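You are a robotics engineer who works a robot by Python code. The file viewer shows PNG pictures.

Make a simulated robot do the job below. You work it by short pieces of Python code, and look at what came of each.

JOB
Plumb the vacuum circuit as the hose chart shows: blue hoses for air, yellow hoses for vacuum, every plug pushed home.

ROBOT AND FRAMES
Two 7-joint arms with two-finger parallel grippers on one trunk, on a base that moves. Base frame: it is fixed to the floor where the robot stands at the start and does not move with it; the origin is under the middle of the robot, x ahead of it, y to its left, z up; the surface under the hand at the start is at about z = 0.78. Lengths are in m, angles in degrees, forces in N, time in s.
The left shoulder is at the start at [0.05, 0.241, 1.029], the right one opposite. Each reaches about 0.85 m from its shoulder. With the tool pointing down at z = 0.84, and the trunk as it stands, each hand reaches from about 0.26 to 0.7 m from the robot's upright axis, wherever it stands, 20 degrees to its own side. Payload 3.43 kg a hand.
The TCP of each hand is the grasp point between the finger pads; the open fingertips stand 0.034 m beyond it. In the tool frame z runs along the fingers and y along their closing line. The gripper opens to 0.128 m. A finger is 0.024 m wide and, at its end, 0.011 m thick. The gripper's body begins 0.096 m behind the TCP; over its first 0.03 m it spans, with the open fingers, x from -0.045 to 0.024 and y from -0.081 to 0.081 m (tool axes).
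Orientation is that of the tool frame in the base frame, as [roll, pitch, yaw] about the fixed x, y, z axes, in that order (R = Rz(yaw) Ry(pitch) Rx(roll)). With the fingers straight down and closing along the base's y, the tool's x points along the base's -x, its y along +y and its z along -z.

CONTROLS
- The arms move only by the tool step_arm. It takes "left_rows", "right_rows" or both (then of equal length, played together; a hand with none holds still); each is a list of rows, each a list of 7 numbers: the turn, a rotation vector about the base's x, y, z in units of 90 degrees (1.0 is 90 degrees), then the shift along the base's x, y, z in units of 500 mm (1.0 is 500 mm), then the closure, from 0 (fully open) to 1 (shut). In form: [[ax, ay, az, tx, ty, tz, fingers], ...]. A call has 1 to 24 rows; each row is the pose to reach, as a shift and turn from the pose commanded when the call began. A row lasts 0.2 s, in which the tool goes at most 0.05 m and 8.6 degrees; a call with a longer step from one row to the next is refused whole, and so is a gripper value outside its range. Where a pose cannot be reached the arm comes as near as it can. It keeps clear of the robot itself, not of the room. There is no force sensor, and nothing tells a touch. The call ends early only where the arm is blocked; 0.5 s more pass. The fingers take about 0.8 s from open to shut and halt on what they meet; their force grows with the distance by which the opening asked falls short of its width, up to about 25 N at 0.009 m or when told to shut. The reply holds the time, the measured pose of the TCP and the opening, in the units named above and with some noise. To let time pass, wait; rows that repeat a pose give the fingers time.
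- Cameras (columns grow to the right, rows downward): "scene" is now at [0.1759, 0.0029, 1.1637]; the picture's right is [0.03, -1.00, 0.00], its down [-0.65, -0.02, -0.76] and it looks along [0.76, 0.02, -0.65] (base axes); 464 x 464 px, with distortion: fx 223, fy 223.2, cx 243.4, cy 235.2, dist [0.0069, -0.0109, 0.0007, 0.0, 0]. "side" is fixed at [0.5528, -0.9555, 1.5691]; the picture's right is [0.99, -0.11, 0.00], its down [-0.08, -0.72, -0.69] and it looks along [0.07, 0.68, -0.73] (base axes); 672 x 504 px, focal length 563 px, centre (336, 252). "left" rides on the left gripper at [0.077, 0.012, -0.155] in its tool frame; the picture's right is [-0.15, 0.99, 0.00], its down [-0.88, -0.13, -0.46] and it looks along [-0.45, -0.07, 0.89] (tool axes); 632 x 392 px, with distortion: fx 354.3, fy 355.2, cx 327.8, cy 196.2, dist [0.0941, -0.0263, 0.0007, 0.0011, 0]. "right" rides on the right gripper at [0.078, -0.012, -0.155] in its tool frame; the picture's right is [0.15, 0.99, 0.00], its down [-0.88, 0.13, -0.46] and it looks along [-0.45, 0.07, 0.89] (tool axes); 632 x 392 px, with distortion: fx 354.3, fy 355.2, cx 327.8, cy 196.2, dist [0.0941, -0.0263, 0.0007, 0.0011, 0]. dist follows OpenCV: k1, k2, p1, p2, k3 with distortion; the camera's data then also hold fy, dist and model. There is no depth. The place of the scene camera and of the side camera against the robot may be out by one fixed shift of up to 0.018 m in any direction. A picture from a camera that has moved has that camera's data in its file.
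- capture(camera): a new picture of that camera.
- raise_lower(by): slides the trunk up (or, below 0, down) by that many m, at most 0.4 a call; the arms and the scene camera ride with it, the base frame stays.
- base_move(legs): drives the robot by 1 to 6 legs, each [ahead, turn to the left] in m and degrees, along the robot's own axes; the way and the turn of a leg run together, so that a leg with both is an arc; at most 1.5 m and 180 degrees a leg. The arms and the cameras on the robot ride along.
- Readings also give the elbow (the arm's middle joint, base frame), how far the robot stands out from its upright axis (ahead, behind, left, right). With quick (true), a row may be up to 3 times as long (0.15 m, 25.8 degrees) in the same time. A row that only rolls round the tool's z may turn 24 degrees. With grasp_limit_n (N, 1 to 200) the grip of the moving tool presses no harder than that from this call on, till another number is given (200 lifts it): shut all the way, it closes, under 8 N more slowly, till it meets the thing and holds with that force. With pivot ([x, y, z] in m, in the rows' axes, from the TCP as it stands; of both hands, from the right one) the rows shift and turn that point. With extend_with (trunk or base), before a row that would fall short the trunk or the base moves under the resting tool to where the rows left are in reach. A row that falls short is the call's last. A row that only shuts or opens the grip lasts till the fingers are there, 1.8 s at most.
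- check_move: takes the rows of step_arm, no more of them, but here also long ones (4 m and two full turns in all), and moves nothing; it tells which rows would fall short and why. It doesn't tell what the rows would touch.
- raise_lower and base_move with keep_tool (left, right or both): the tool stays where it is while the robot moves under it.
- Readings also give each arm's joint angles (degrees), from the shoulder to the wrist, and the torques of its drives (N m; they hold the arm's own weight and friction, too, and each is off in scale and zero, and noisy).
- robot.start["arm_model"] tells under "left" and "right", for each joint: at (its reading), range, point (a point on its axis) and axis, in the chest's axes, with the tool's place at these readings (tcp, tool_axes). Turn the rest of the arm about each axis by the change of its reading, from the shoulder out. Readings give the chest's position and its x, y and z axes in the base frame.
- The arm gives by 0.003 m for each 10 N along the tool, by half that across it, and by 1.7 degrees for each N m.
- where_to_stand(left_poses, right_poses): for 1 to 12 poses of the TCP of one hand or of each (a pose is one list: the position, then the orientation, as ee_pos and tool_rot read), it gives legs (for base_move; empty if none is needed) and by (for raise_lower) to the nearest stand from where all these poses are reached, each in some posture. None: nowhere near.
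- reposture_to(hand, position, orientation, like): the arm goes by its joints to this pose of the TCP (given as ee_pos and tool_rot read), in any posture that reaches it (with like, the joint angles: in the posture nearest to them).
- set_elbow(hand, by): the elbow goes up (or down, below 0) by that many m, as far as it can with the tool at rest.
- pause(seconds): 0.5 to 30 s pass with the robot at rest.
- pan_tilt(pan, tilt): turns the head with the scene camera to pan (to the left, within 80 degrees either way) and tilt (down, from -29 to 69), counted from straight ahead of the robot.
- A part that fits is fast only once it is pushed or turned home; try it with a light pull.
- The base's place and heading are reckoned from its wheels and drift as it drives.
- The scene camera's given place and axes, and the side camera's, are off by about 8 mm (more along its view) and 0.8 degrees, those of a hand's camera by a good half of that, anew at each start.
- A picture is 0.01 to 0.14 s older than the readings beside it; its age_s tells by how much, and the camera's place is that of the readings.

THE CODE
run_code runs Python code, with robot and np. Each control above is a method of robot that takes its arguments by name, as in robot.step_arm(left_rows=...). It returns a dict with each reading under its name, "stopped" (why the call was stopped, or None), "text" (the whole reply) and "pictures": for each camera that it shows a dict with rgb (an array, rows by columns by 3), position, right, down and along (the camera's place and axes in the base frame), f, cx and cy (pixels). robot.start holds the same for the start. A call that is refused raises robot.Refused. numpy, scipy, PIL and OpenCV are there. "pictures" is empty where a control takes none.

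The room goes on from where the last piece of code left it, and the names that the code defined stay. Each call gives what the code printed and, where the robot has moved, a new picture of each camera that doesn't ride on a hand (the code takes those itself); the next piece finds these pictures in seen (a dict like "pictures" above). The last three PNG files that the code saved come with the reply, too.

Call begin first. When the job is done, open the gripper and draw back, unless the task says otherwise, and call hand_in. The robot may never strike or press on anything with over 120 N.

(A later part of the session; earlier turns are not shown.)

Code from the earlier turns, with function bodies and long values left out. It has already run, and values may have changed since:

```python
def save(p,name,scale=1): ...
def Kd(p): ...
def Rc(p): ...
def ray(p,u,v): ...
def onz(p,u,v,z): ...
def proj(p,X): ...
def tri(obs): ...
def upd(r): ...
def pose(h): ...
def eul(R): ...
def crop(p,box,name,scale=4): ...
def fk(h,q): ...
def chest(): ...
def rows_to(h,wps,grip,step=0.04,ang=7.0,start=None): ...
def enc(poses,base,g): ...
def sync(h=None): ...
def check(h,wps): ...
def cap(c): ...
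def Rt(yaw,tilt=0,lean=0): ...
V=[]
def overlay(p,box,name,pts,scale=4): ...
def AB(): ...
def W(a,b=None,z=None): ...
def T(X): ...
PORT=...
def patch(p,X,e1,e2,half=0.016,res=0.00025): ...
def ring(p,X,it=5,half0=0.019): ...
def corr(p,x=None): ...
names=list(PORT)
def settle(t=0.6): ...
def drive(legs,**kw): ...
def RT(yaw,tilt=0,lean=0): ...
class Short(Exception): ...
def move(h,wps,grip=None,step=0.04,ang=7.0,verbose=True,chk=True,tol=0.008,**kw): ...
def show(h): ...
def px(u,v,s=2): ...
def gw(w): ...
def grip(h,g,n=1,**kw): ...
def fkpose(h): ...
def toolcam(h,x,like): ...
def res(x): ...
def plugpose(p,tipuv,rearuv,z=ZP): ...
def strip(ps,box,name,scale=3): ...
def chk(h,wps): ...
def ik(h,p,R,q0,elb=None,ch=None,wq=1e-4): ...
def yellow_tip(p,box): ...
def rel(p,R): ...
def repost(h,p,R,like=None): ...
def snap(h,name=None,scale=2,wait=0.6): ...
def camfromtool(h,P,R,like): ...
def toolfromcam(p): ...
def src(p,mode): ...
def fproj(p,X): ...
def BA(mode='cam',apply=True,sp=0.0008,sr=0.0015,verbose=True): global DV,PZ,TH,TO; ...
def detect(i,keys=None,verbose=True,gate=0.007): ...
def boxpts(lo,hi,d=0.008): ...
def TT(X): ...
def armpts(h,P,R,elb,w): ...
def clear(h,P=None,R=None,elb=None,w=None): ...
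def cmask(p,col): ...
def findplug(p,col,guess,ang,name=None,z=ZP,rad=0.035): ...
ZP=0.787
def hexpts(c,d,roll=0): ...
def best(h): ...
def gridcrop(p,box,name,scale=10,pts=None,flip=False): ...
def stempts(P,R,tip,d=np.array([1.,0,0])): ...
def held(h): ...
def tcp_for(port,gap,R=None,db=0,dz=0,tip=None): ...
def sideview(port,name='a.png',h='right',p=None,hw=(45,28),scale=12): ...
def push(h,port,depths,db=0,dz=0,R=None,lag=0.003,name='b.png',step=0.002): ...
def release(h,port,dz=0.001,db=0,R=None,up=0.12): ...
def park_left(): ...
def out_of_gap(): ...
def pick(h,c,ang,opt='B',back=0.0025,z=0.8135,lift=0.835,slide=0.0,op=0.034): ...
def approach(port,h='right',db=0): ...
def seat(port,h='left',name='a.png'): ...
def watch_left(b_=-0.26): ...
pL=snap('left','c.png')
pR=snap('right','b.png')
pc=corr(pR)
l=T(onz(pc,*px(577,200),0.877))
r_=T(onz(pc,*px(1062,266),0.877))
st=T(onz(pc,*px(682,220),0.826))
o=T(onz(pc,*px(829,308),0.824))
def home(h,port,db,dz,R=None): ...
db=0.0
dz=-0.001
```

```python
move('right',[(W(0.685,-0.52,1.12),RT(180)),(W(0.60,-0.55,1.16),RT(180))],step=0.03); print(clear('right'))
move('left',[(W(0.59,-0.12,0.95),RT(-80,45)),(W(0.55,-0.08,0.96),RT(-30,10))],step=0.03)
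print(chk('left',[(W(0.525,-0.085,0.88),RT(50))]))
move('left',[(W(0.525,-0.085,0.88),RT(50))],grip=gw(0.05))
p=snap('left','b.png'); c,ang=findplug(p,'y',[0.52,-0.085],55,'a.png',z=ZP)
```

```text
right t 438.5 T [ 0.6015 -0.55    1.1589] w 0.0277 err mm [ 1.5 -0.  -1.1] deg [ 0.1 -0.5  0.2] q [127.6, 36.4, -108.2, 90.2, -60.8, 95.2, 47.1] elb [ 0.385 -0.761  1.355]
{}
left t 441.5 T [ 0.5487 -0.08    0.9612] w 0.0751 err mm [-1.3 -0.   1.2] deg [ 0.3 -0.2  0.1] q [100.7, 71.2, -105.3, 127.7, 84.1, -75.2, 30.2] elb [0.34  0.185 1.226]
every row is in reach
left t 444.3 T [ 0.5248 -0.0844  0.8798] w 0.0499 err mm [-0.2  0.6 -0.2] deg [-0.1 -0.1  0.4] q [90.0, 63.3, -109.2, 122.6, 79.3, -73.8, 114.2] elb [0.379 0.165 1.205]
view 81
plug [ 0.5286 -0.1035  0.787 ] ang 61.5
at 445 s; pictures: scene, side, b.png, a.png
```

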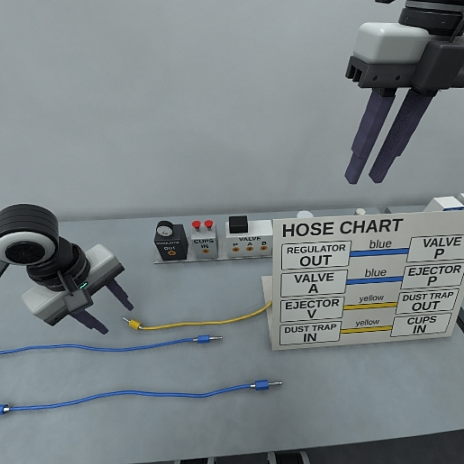

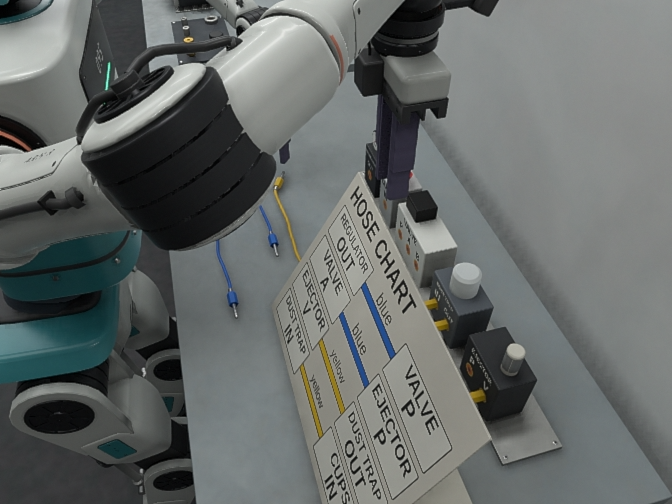

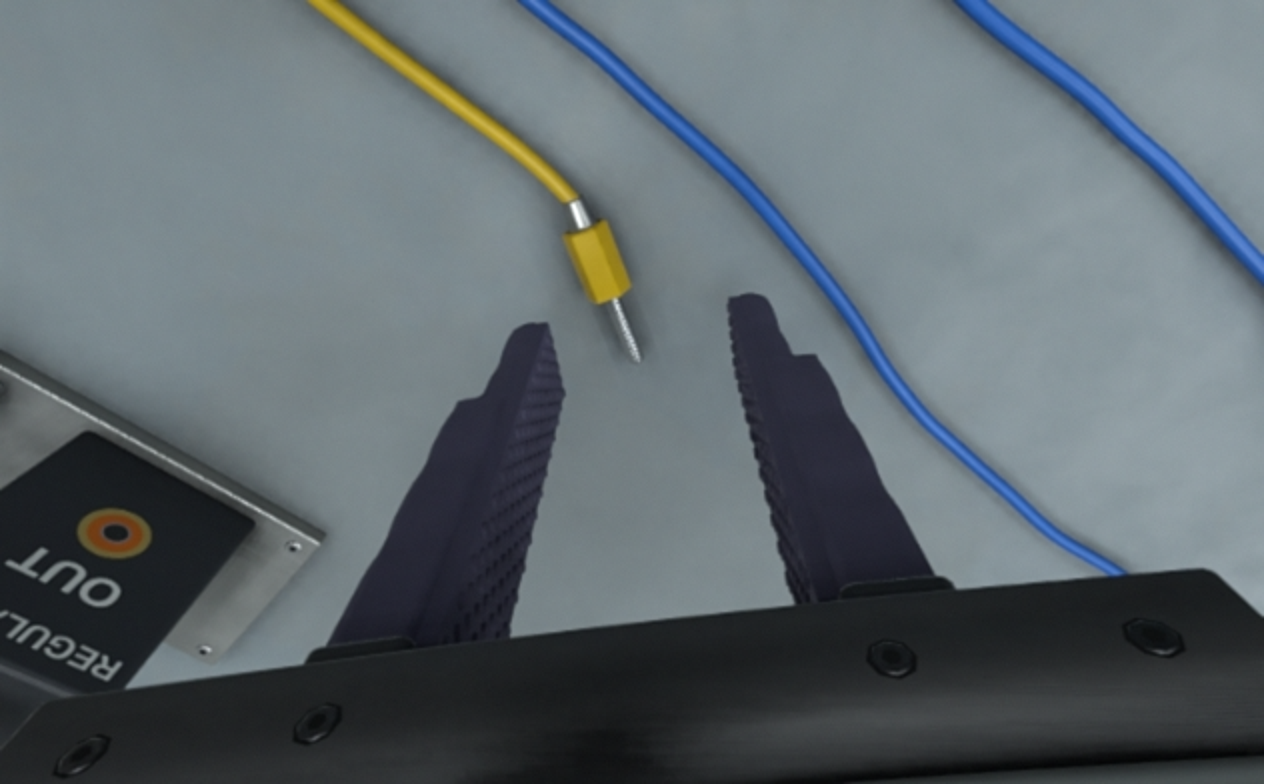

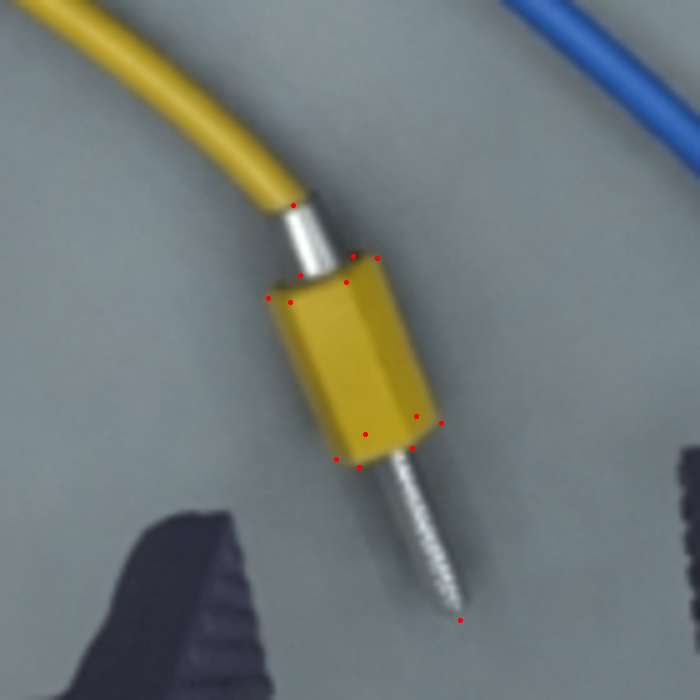

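```python
pick('left',c,ang,opt='A',back=0.003,op=0.032)
p=V[-1]; Pc,Rc_=toolfromcam(p)
TIP=np.array([-0.0455,0,0.0272]); TD=np.array([-1.,0,0])
gridcrop(p,(285,125,375,265),'b.png',7,{'s':stempts(Pc,Rc_,TIP,TD),'port':hexpts(Pc+Rc_.apply(TIP-0.0425*TD),Rc_.apply(TD))})
```

```text
{}
err [0.3978 0.3526 0.679 ]
left t 448.4 T [ 0.5269 -0.1059  0.8136] w 0.0323 err mm [0.  0.5 0.1] deg [-0.  -0.  -0.2] q [80.6, 56.1, -110.7, 116.6, 71.5, -67.4, 129.6] elb [0.405 0.143 1.172]
view 82
left t 449.2 T [ 0.5265 -0.1059  0.8137] w 0.0157 err mm [-0.4  0.5  0.2] deg [ 0.   0.1 -0.2] q [80.6, 56.1, -110.7, 116.6, 71.6, -67.5, 129.5] elb [0.405 0.143 1.172]
view 83
left t 450.7 T [ 0.5277 -0.1064  0.835 ] w 0.0157 err mm [ 0.8 -0.   0. ] deg [-0.  -0.  -0.2] q [82.7, 57.3, -109.1, 118.5, 73.7, -70.0, 129.2] elb [0.404 0.148 1.181]
view 84
{}
at 451 s; pictures: scene, side, a.png, b.png
```

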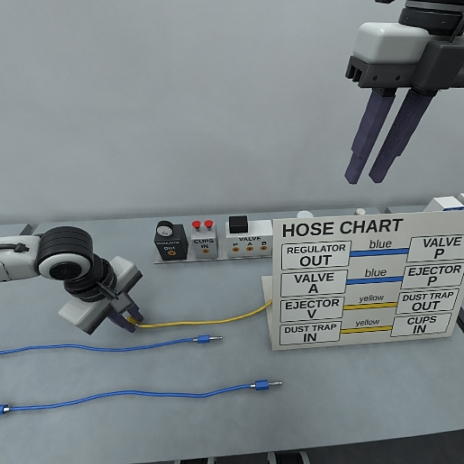

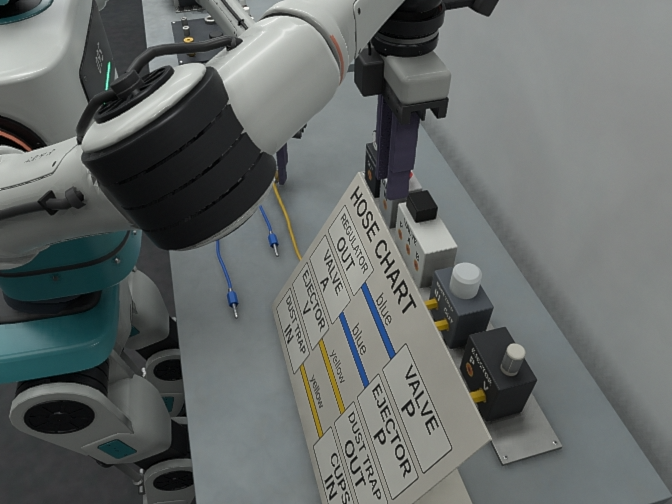

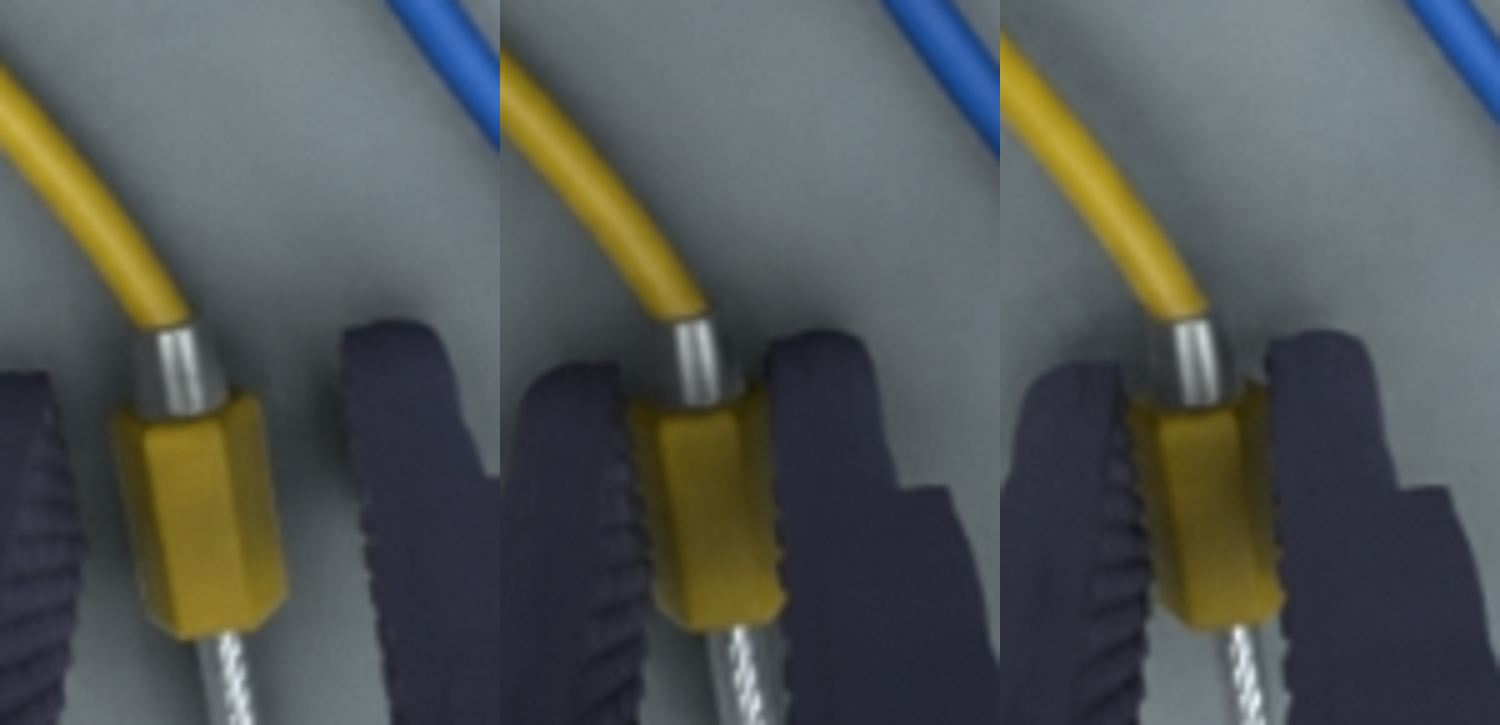

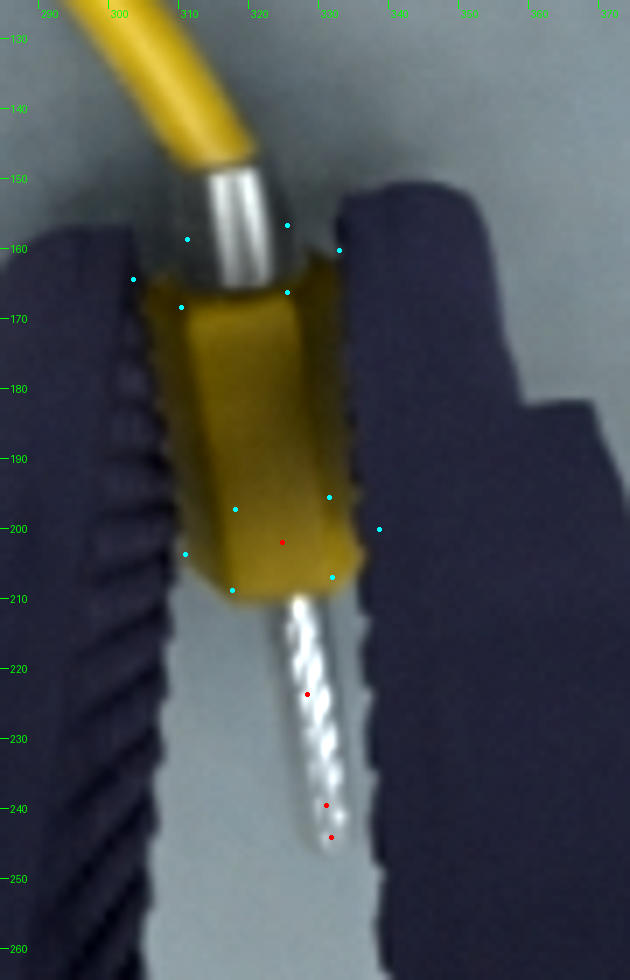

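```python
TIP=np.array([-0.0463,0,0.0272]); RA=RT(0)
move('left',[(W(0.56,-0.15,0.86),RT(40)),(W(0.62,-0.24,0.86),RT(10)),tcp_for('cups',0.015,RA)],step=0.008,ang=3); print(clear('left')); held('left')
def frontview(h,port,name='a.png'):
    p=snap(h); Pc,Rc_=toolfromcam(p)
    ax=[W(PORT[port][0],PORT[port][1],PORT[port][2])]
    t=np.radians(np.arange(0,360,30)); ax+= [W(PORT[port][0],PORT[port][1]+0.010*np.cos(x),PORT[port][2]+0.010*np.sin(x)) for x in t]
    u,v=fproj(corr(p),ax[0])[0].astype(int)
    gap=PORT[port][0]-T(Pc+Rc_.apply(TIP))[0]
    gridcrop(p,(u-40,v-65,u+40,v+25),name,10,{'s':np.vstack([stempts(Pc,Rc_,TIP,TD),Pc+Rc_.apply(TIP+TD*gap)]),'port':ax})
    Pb,Rb=best(h); print('tip-port cam',((T(Pc+Rc_.apply(TIP))-PORT[port])*1000).round(1),'best',((T(Pb+Rb.apply(TIP))-PORT[port])*1000).round(1))
    for k in names:
        d=ring(corr(p),W(PORT[k]),half0=0.016)
        if d and 150<d['area']<330 and abs(d['sx']-d['sy'])<0.6: print(k,((T(d['X'])-PORT[k])*1000).round(1),round(d['area']))
    save(p,'b.png',2); return p
p=frontview('left','cups')
```

```text
left t 457.1 T [ 0.6506 -0.2652  0.851 ] w 0.0156 err mm [ 0.9  0.8 -0.4] deg [-0.2 -0.  -0.1] q [84.7, 21.8, -104.3, 82.1, 87.2, -73.1, 64.4] elb [ 0.509 -0.015  1.174]
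{'body_m': 48, 'fing_m': 48}
view 85
tip-port cam [-16.1  -0.9   0. ] best [-14.5   0.6  -0.2]
reg [-0.  -0.5 -2. ] 256
vP [ 0.  -1.5 -1.4] 229
vA [ 0.  -1.5 -1.2] 234
vB [ 0.  -1.4 -1.1] 234
at 458 s; pictures: scene, side, a.png, b.png
```

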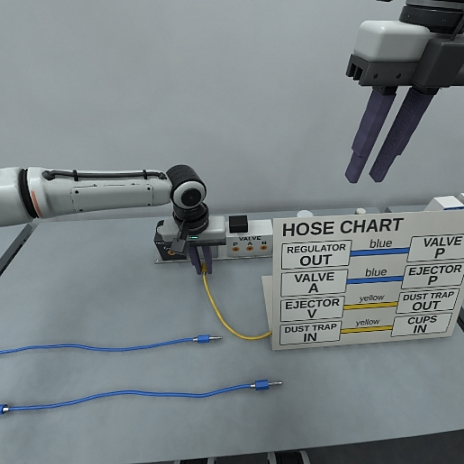

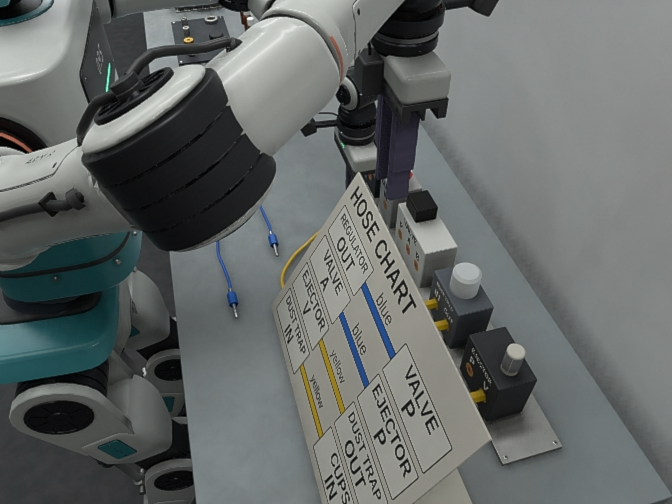

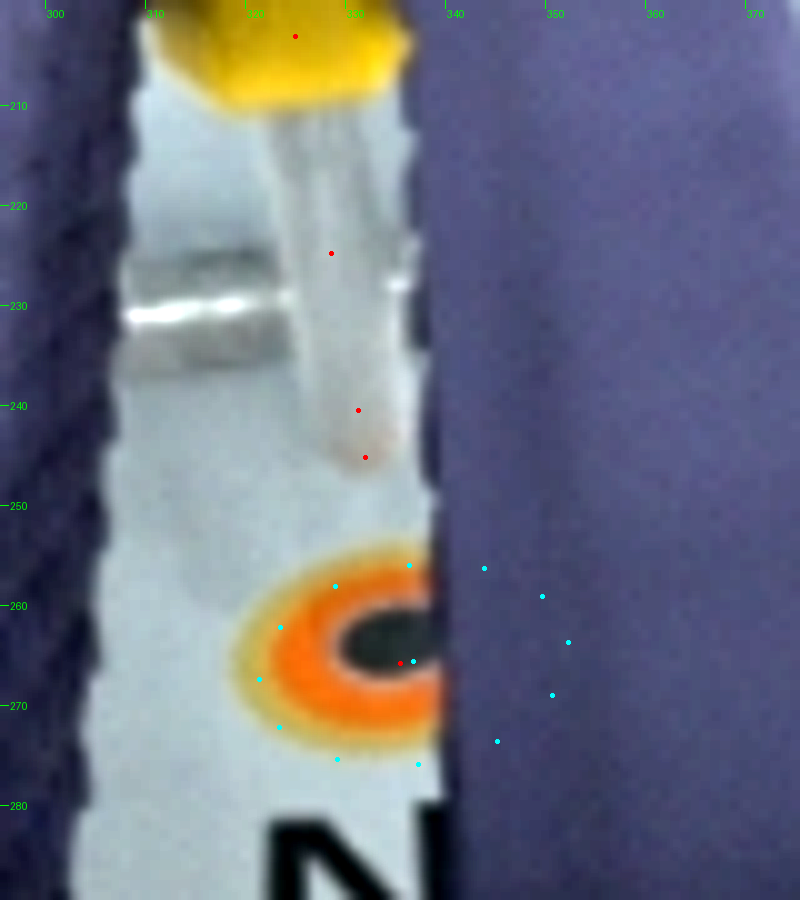

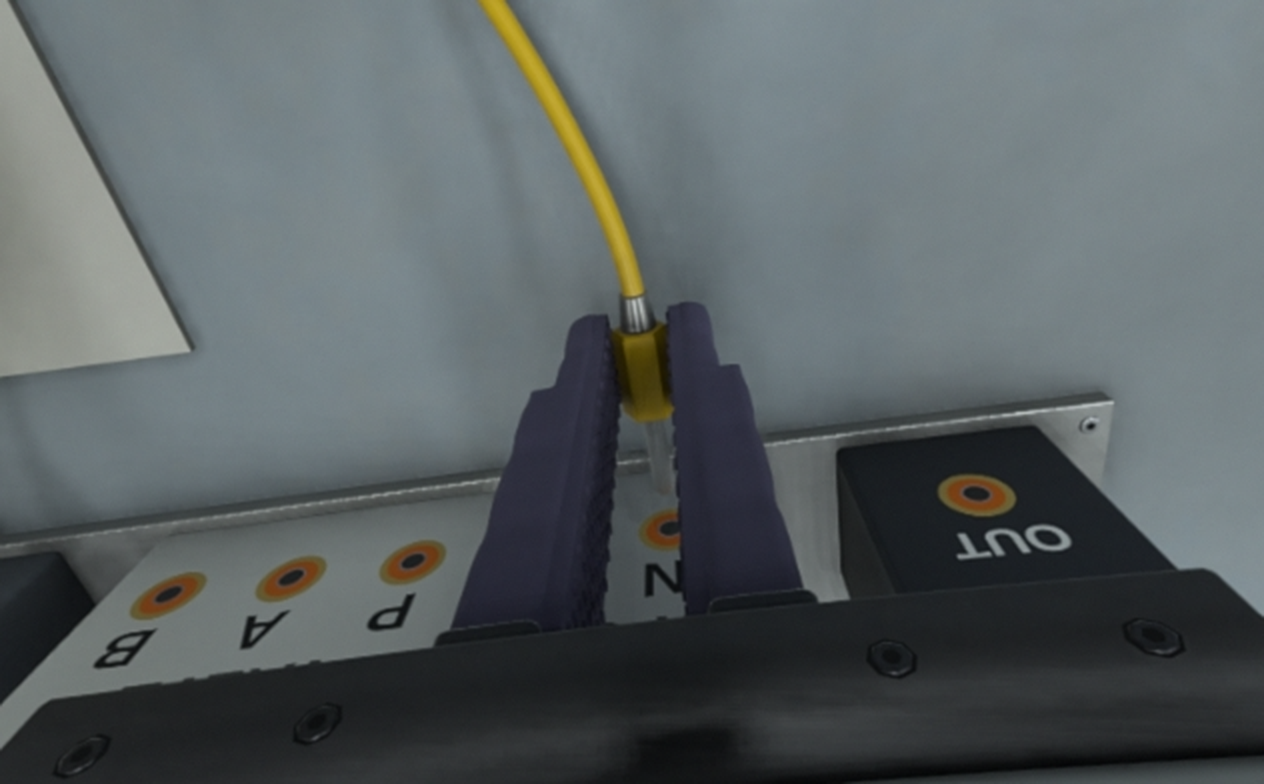

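```python
db=0.0; dz=-0.0004
move('left',[tcp_for('cups',0.004,RA,db,dz)],step=0.004)
push('left','cups',[-0.001,0.002,0.005,0.008,0.012,0.016],db=db,dz=dz,R=RA,name=None)
save(cap('left'),'b.png',2)
```

```text
left t 458.8 T [ 0.6601 -0.2653  0.8516] w 0.0156 err mm [-0.6  0.7  0.6] deg [-0.2 -0.1 -0. ] q [84.4, 20.8, -103.8, 79.1, 87.6, -73.3, 62.3] elb [ 0.507 -0.018  1.175]
aim -1 at -1.0 err [ 0.  -1.5 -0.6] rot [-0.2 -0.1 -0.1] w 0.0156 F~ 0.3 [-0.07, 0.03, 0.02]
aim 2 at 1.9 err [-0.1 -0.3  0.3] rot [-0.2 -0.1 -0.1] w 0.0156 F~ 1.3 [-0.22, 0.26, 0.04]
aim 5 at 5.4 err [0.4 0.7 0.2] rot [-0.1 -0.3  0. ] w 0.0156 F~ 1.0 [-0.04, 0.27, -0.07]
aim 8 at 8.3 err [ 0.3  0.3 -0.1] rot [-0.2 -0.2 -0.1] w 0.0156 F~ 0.3 [0.08, 0.02, 0.0]
aim 12 at 10.4 err [-1.6  0.3 -0.1] rot [-0.2  0.3 -0. ] w 0.0156 F~ 3.0 [-0.59, 0.51, -0.07]
aim 16 at 15.3 err [-0.7  0.3  0.1] rot [-0.   0.1  0.1] w 0.0156 F~ 3.3 [-0.33, 0.81, -0.1]
at 464 s; pictures: scene, side, b.png
```

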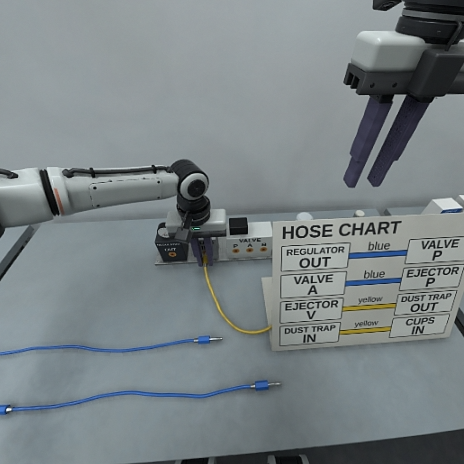

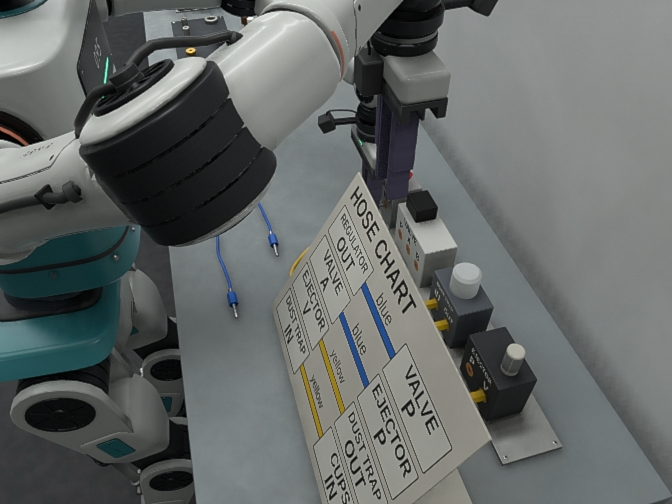

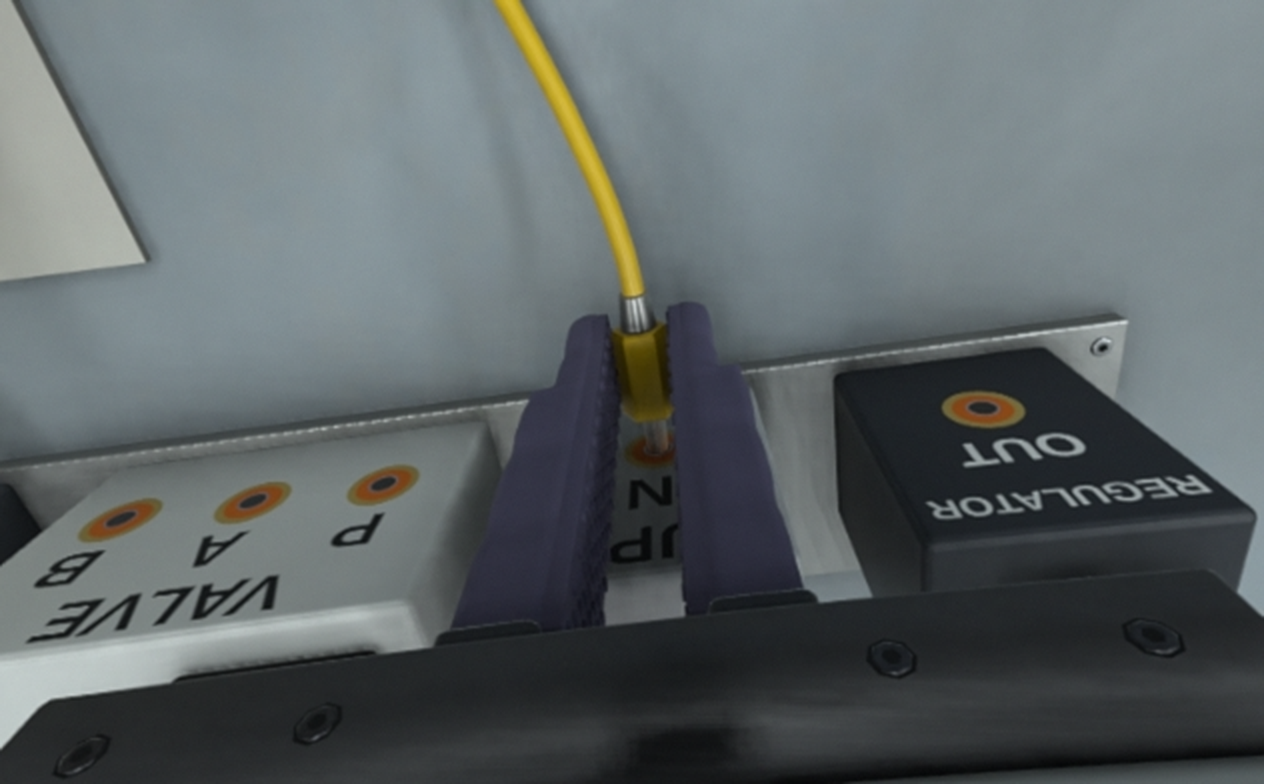

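```python
home('left','cups',db,dz,RA); print(clear('left'))
release('left','cups',dz=dz,R=RA,up=0.08)
move('left',[(W(0.62,-0.25,0.93),RT(-20,0))],grip=gw(0.06))
snap('left','b.png')
```

```text
aim 20 at 17.8 err [-2.2  0.9  0.2] rot [0.  0.5 0.2] w 0.0156 F~ 5.8 [-0.91, 1.22, -0.14]
aim 24 at 19.5 err [-4.5  0.6  0.3] rot [-0.1  0.5  0.1] w 0.0156 F~ 9.2 [-1.75, 1.66, -0.17]
aim 27 at 22.6 err [-4.4  0.5 -0.1] rot [-0.   0.5  0.1] w 0.0156 F~ 8.9 [-1.56, 1.76, -0.06]
aim 30 at 25.3 err [-4.7  1.2 -0.1] rot [-0.1  0.5  0.1] w 0.0156 F~ 8.7 [-1.59, 1.64, -0.09]
aim 33 at 28.8 err [-4.2  1.1  0.1] rot [-0.1  0.5  0.2] w 0.0156 F~ 8.7 [-1.43, 1.8, -0.05]
aim 36 at 30.1 err [-5.9  0.8  0.5] rot [-0.   0.8 -0.1] w 0.0157 F~ 13.6 [-2.48, 2.59, -0.1]
aim 38 at 29.4 err [-8.6  0.5  0.4] rot [-0.   0.9 -0. ] w 0.0157 F~ 15.5 [-2.88, 2.9, -0.14]
halt
aim 29 at 29.0 err [-0.4  0.4 -0.2] rot [-0.1  0.1  0. ] w 0.0156 F~ 2.0 [0.09, 0.53, -0.08]
aim 25 at 29.2 err [ 4.   0.5 -0.3] rot [-0.  -0.4  0. ] w 0.0156 F~ 7.5 [1.75, -0.89, -0.05]
aim 35 at 30.4 err [-5.   1.   1.3] rot [-0.1  0.7 -0.1] w 0.0156 F~ 10.1 [-1.8, 1.95, -0.17]
aim 30 at 29.6 err [-0.3  0.7  0.1] rot [0.  0.3 0.2] w 0.0156 F~ 2.3 [-0.03, 0.6, -0.07]
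{'body_m': 17, 'fing_m': 5}
left t 473.3 T [ 0.6952 -0.2662  0.8522] w 0.0276 err mm [ 0.6 -0.2  1.2] deg [ 0.  -0.3  0.1] q [82.3, 16.7, -101.9, 67.6, 88.2, -74.1, 55.2] elb [ 0.512 -0.041  1.168]
left t 476.1 T [ 0.6841 -0.2665  0.9306] w 0.0276 err mm [-0.6 -0.5 -0.4] deg [ 0.1 -0.4  0.1] q [90.2, 20.1, -99.0, 75.8, 92.2, -81.2, 58.8] elb [ 0.511 -0.024  1.209]
{'fing_m': 24}
left t 477.1 T [ 0.6198 -0.2503  0.9302] w 0.0596 err mm [-0.2 -0.3  0.2] deg [-0.2  0.   0.1] q [90.4, 28.7, -99.9, 95.0, 89.6, -80.2, 49.5] elb [0.499 0.023 1.22 ]
view 86
at 478 s; pictures: scene, side, b.png
```

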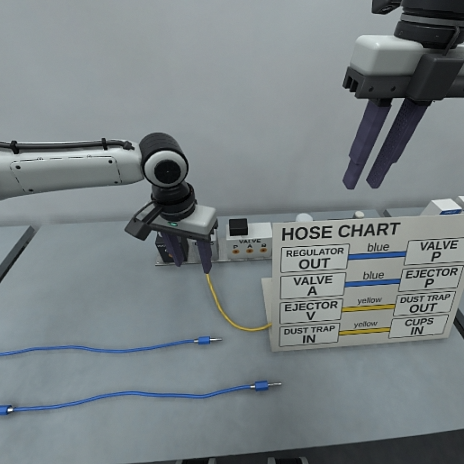

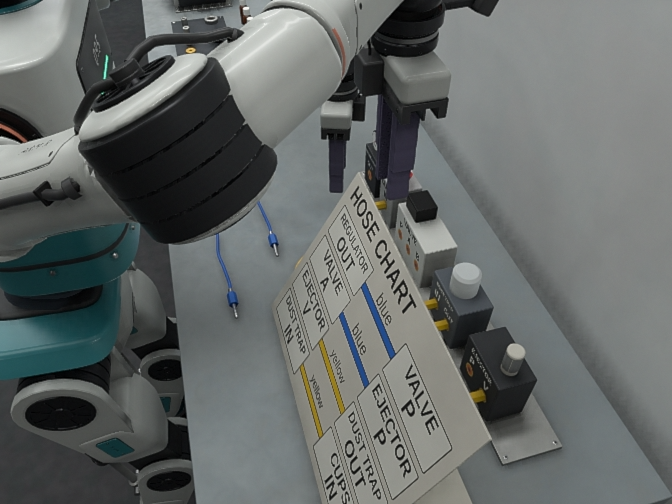

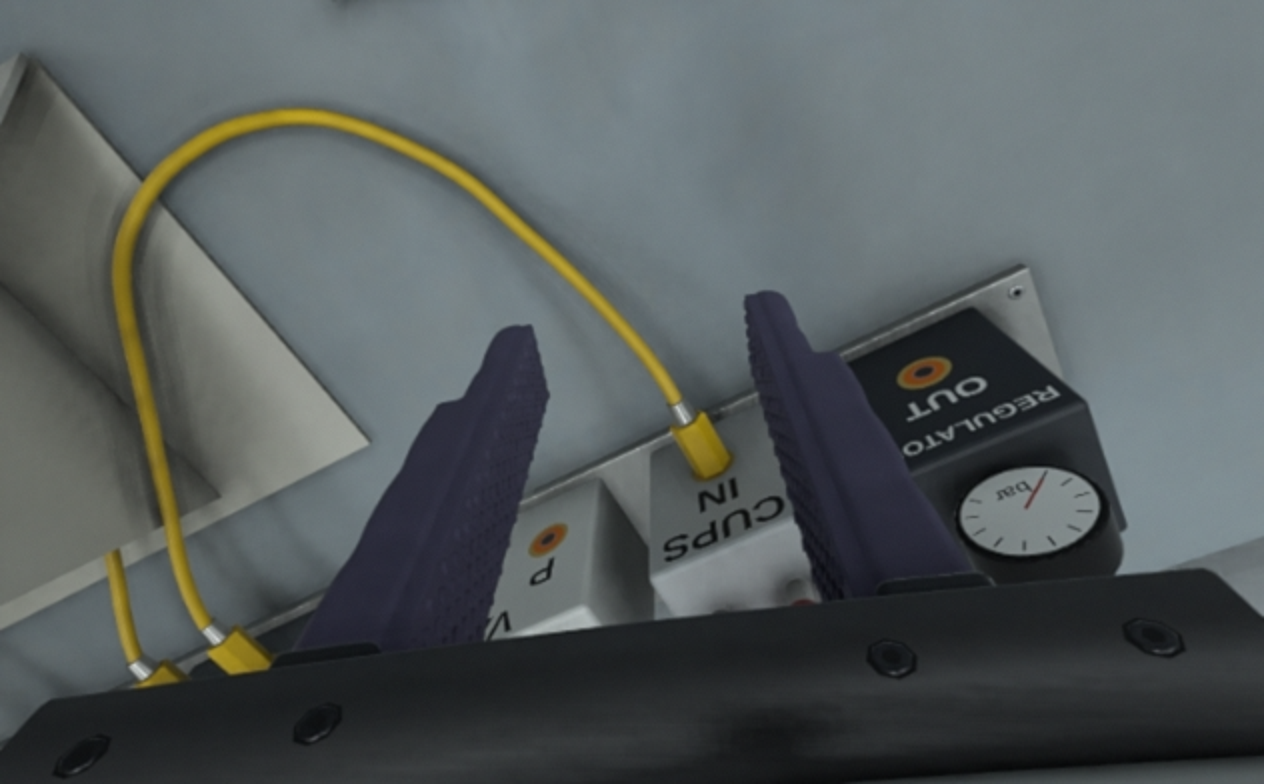

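```python
move('left',[(W(0.56,-0.05,0.98),RT(-50,15)),(W(0.54,0.04,0.98),RT(-70,30))],step=0.03)
for ang_ in (-90,-75,-65):
  for ez in (1.4,1.25):
    P,R=W(0.485,-0.263,0.814),RT(ang_+180)
    q,e,J=ik('right',P,R,np.array([100,-10,-125,85,-70,55,165.]),elb=W(0.45,-0.55,ez))
    print(ang_,q.round(0),round(e,4),T(J[3]).round(3),clear('right',P,R,J[3],0.03))
move('right',[(W(0.56,-0.33,1.12),RT(-200)),(W(0.51,-0.26,0.96),RT(-235))],grip=gw(0.045)); print(clear('right'))
print(chk('right',[(W(0.49,-0.263,0.88),RT(-255)),(W(0.485,-0.263,0.814),RT(-258))]))
```

```text
left t 480.5 T [0.5404 0.0398 0.9796] w 0.0596 err mm [ 0.4 -0.2 -0.4] deg [-0.1 -0.2 -0. ] q [92.7, 96.8, -98.9, 110.0, 113.6, -67.4, -60.4] elb [0.208 0.215 1.214]
-90 [ 106.  -23. -139.   86.  -58.   38.  172.] 0.0122 [ 0.464 -0.459  1.28 ] {}
-90 [ 106.  -23. -139.   86.  -58.   38.  172.] 0.0122 [ 0.464 -0.459  1.28 ] {}
-75 [ 105.  -23. -138.   88.  -65.   39.  164.] 0.0 [ 0.465 -0.459  1.277] {}
-75 [  94.  -13. -126.   88.  -84.   54.  170.] 0.0 [ 0.486 -0.507  1.226] {}
-65 [ 105.  -23. -138.   88.  -65.   39.  154.] 0.0 [ 0.465 -0.459  1.277] {}
-65 [  94.  -13. -126.   88.  -84.   54.  160.] 0.0 [ 0.486 -0.507  1.226] {}
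right t 483.1 T [ 0.5116 -0.2607  0.9621] w 0.0445 err mm [ 1.6 -0.7  2.1] deg [-0.1  0.1 -0. ] q [117.7, -11.4, -120.4, 90.6, -57.8, 58.1, 136.8] elb [ 0.457 -0.514  1.351]
{}
every row is in reach
at 483 s; pictures: scene, side
```

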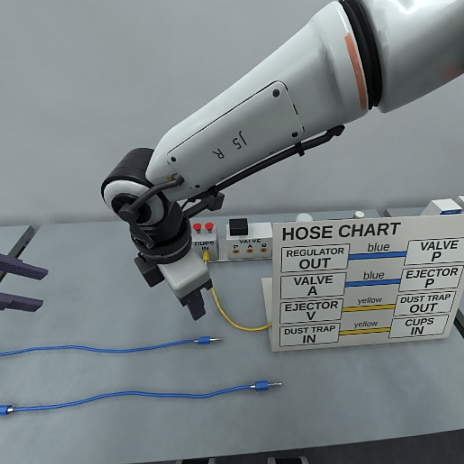

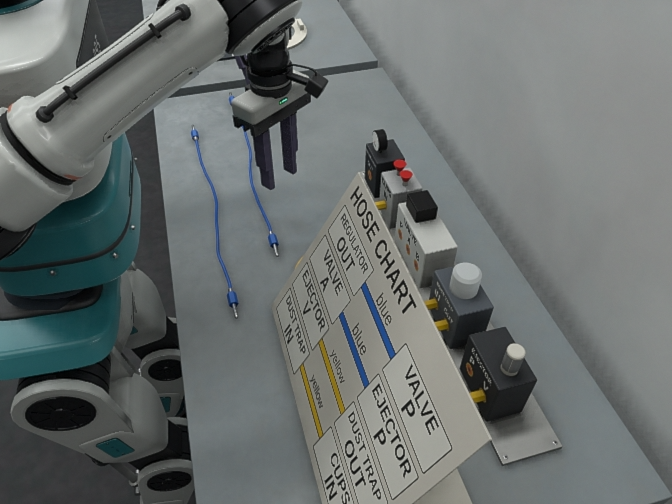

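```python
move('right',[(W(0.488,-0.263,0.88),RT(-253))]); print(clear('right'))
p=snap('right','b.png'); c,ang=findplug(p,'b',[0.485,-0.263],-90,'a.png',z=ZP)
```

```text
right t 484.1 T [ 0.4881 -0.2627  0.8798] w 0.0445 err mm [ 0.1  0.3 -0.2] deg [-0.3  0.1  0.3] q [109.9, -15.9, -127.5, 92.5, -66.2, 49.0, 162.2] elb [ 0.467 -0.492  1.307]
{}
view 87
plug [ 0.487  -0.2659  0.787 ] ang -90.2
at 485 s; pictures: scene, side, b.png, a.png
```

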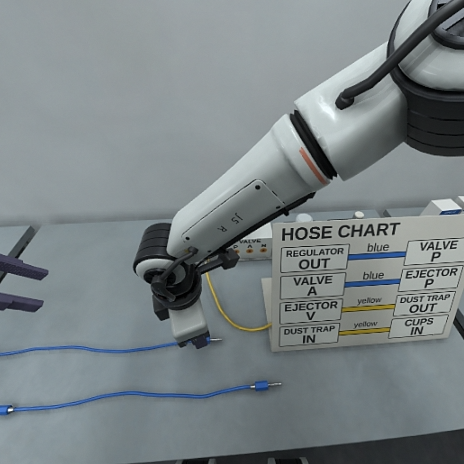

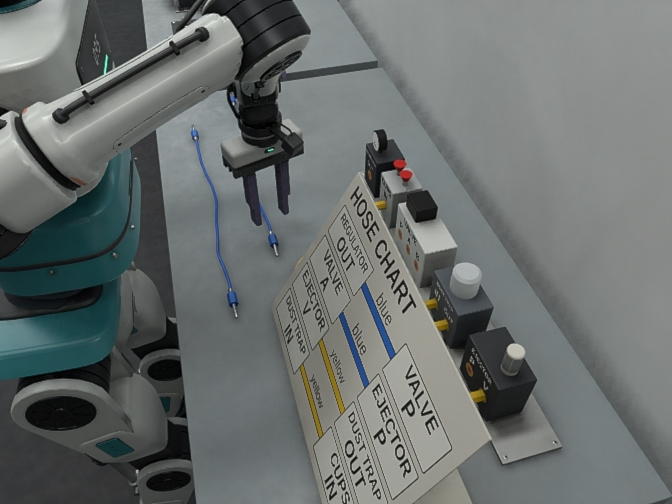

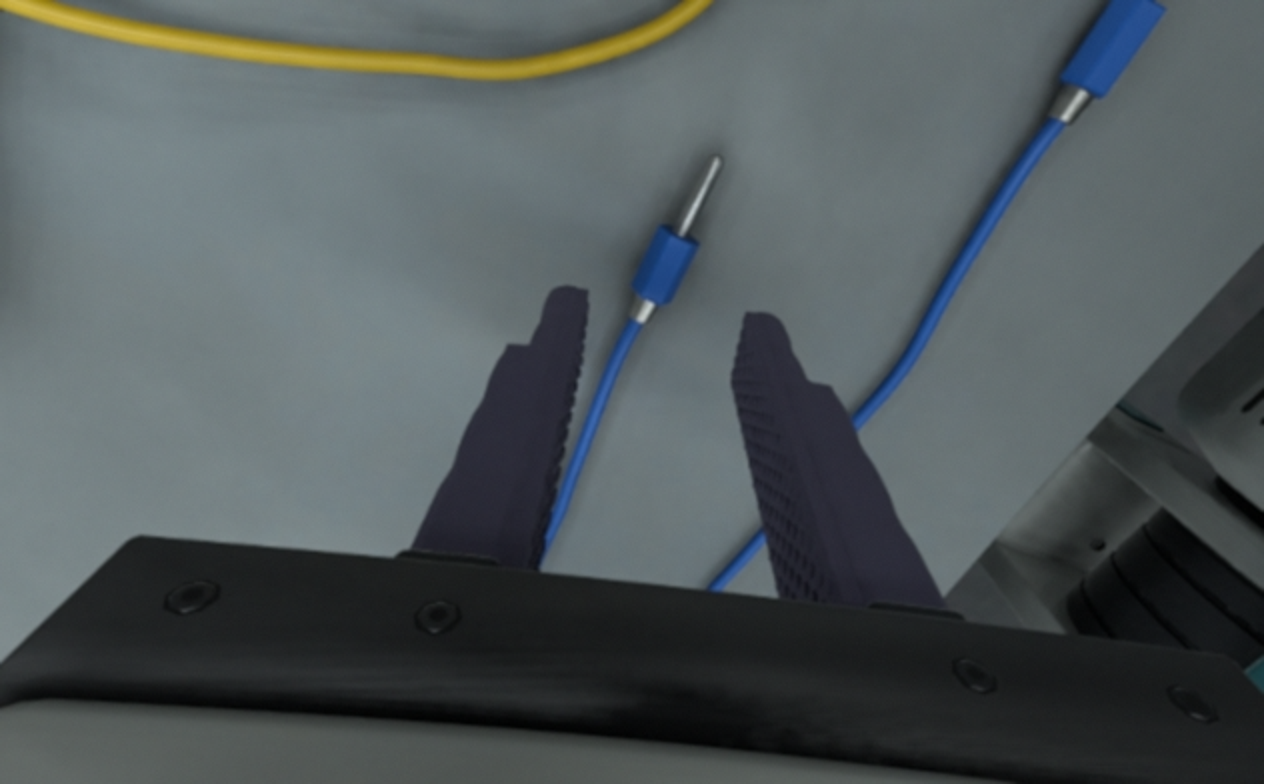

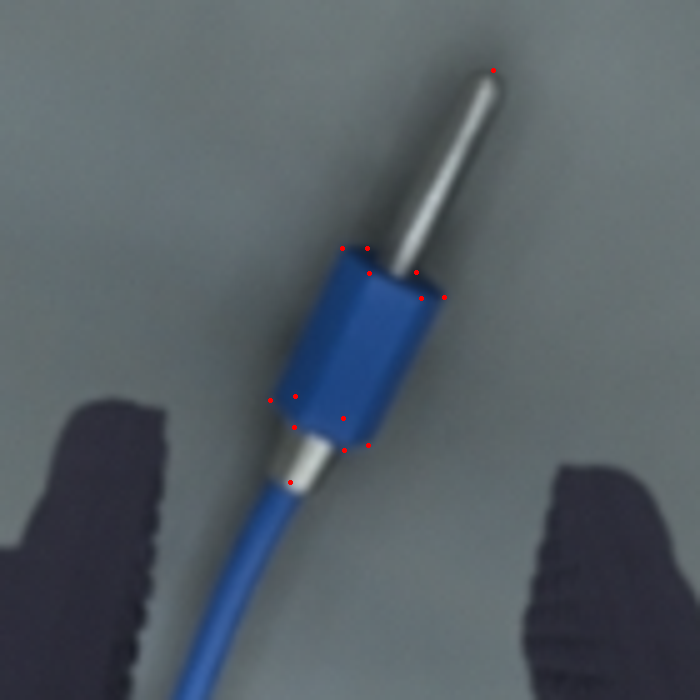

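```python
pick('right',c,-79,back=0.0035,op=0.036)
```

```text
{}
err [ 0.8113 -1.0275  0.6532]
right t 487.8 T [ 0.4854 -0.2634  0.814 ] w 0.0357 err mm [-0.5 -1.5  0.5] deg [-0.1  0.1 -0.2] q [96.6, -15.4, -129.1, 87.6, -79.6, 49.9, 172.9] elb [ 0.481 -0.495  1.238]
view 88
right t 488.6 T [ 0.4856 -0.2634  0.814 ] w 0.0159 err mm [-0.3 -1.5  0.5] deg [ 0.  -0.   0.1] q [96.6, -15.4, -129.1, 87.7, -79.6, 49.8, 173.0] elb [ 0.481 -0.495  1.238]
view 89
right t 490.1 T [ 0.4855 -0.2623  0.8353] w 0.0159 err mm [-0.4 -0.4  0.3] deg [-0.   0.1  0.1] q [100.0, -14.8, -127.5, 89.7, -77.2, 50.7, 172.5] elb [ 0.48  -0.5    1.257]
view 90
{}
at 490 s; pictures: scene, side, a.png
```

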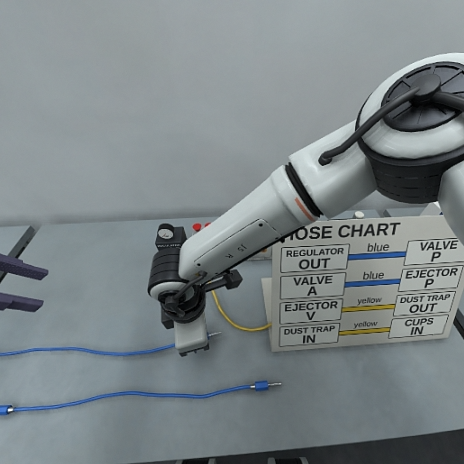

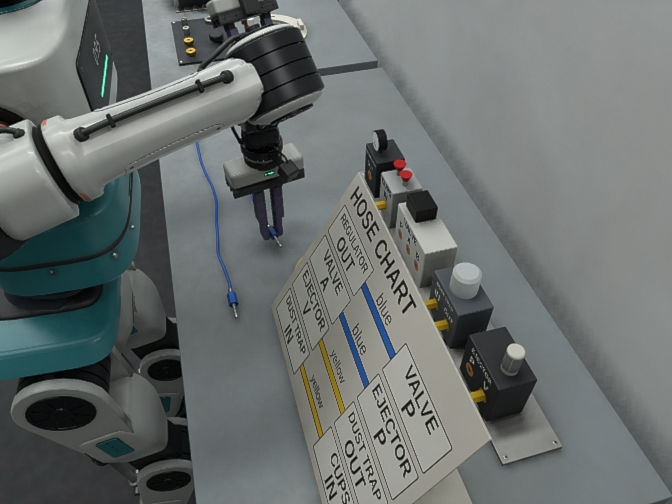

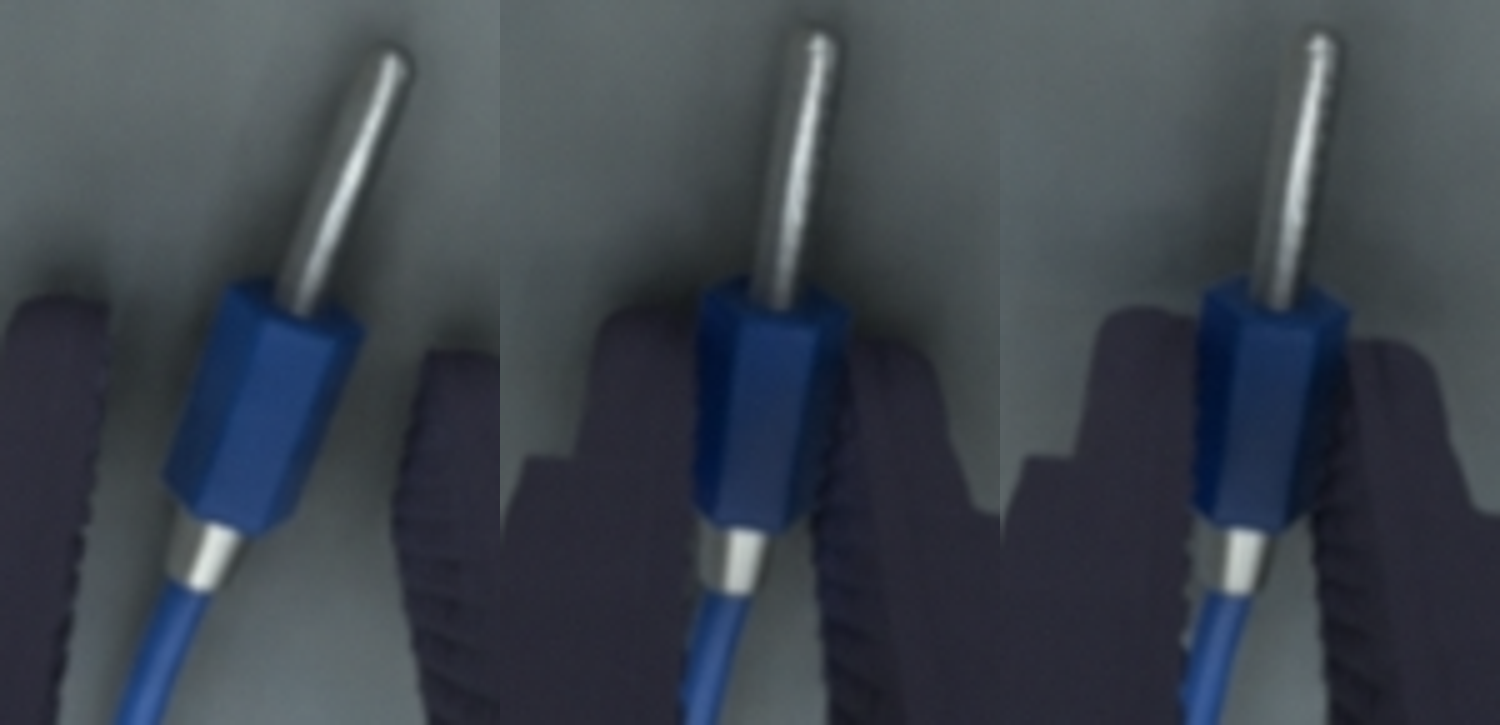

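```python
TIP=np.array([0.0465,0,0.027]); TD=np.array([1.,0,0])
move('right',[(W(0.51,-0.26,0.90),RT(-245)),(W(0.60,-0.28,0.97),RT(-220)),(W(0.68,-0.37,0.99),RT(-203))],step=0.01,ang=3); print(clear('right')); held('right')
move('right',[(W(0.687,-0.52,0.99),RT(-203))],step=0.01,ang=3); print(clear('right')); held('right')
snap('right','a.png')
move('right',[(W(0.687,-0.648,0.98),RT(-200))],step=0.008,ang=3); print(clear('right')); held('right')
watch_left(-0.22)
pL=snap('left','c.png'); pR=snap('right','b.png')
```

```text
right t 497.6 T [ 0.6803 -0.3705  0.9903] w 0.0158 err mm [ 0.3 -0.5  0.3] deg [-0.2  0.   0.1] q [101.8, 3.8, -109.3, 64.0, -71.0, 79.2, 76.0] elb [ 0.485 -0.597  1.277]
{'body': 50, 'fing_m': 55}
right t 501.2 T [ 0.687  -0.5196  0.9898] w 0.0158 err mm [-0.   0.4 -0.2] deg [-0.1  0.   0.1] q [103.4, 25.2, -111.3, 75.1, -74.1, 78.7, 65.8] elb [ 0.459 -0.709  1.278]
{'body': 53, 'fing_m': 44}
view 91
right t 505.6 T [ 0.6865 -0.647   0.9795] w 0.0158 err mm [-0.5  1.  -0.5] deg [-0.2 -0.3 -0. ] q [103.8, 39.3, -113.9, 75.0, -75.9, 78.6, 48.9] elb [ 0.417 -0.772  1.269]
{'body': 44, 'fing_m': 47}
left t 508.3 T [ 0.6288 -0.2192  0.9003] w 0.0745 err mm [-1.2  0.8  0.3] deg [-0.2  0.1  0.3] q [72.9, 57.4, -101.0, 94.2, 141.9, -36.3, -84.4] elb [0.395 0.149 1.162]
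view 92
view 93
at 509 s; pictures: scene, side, a.png, c.png, b.png
```

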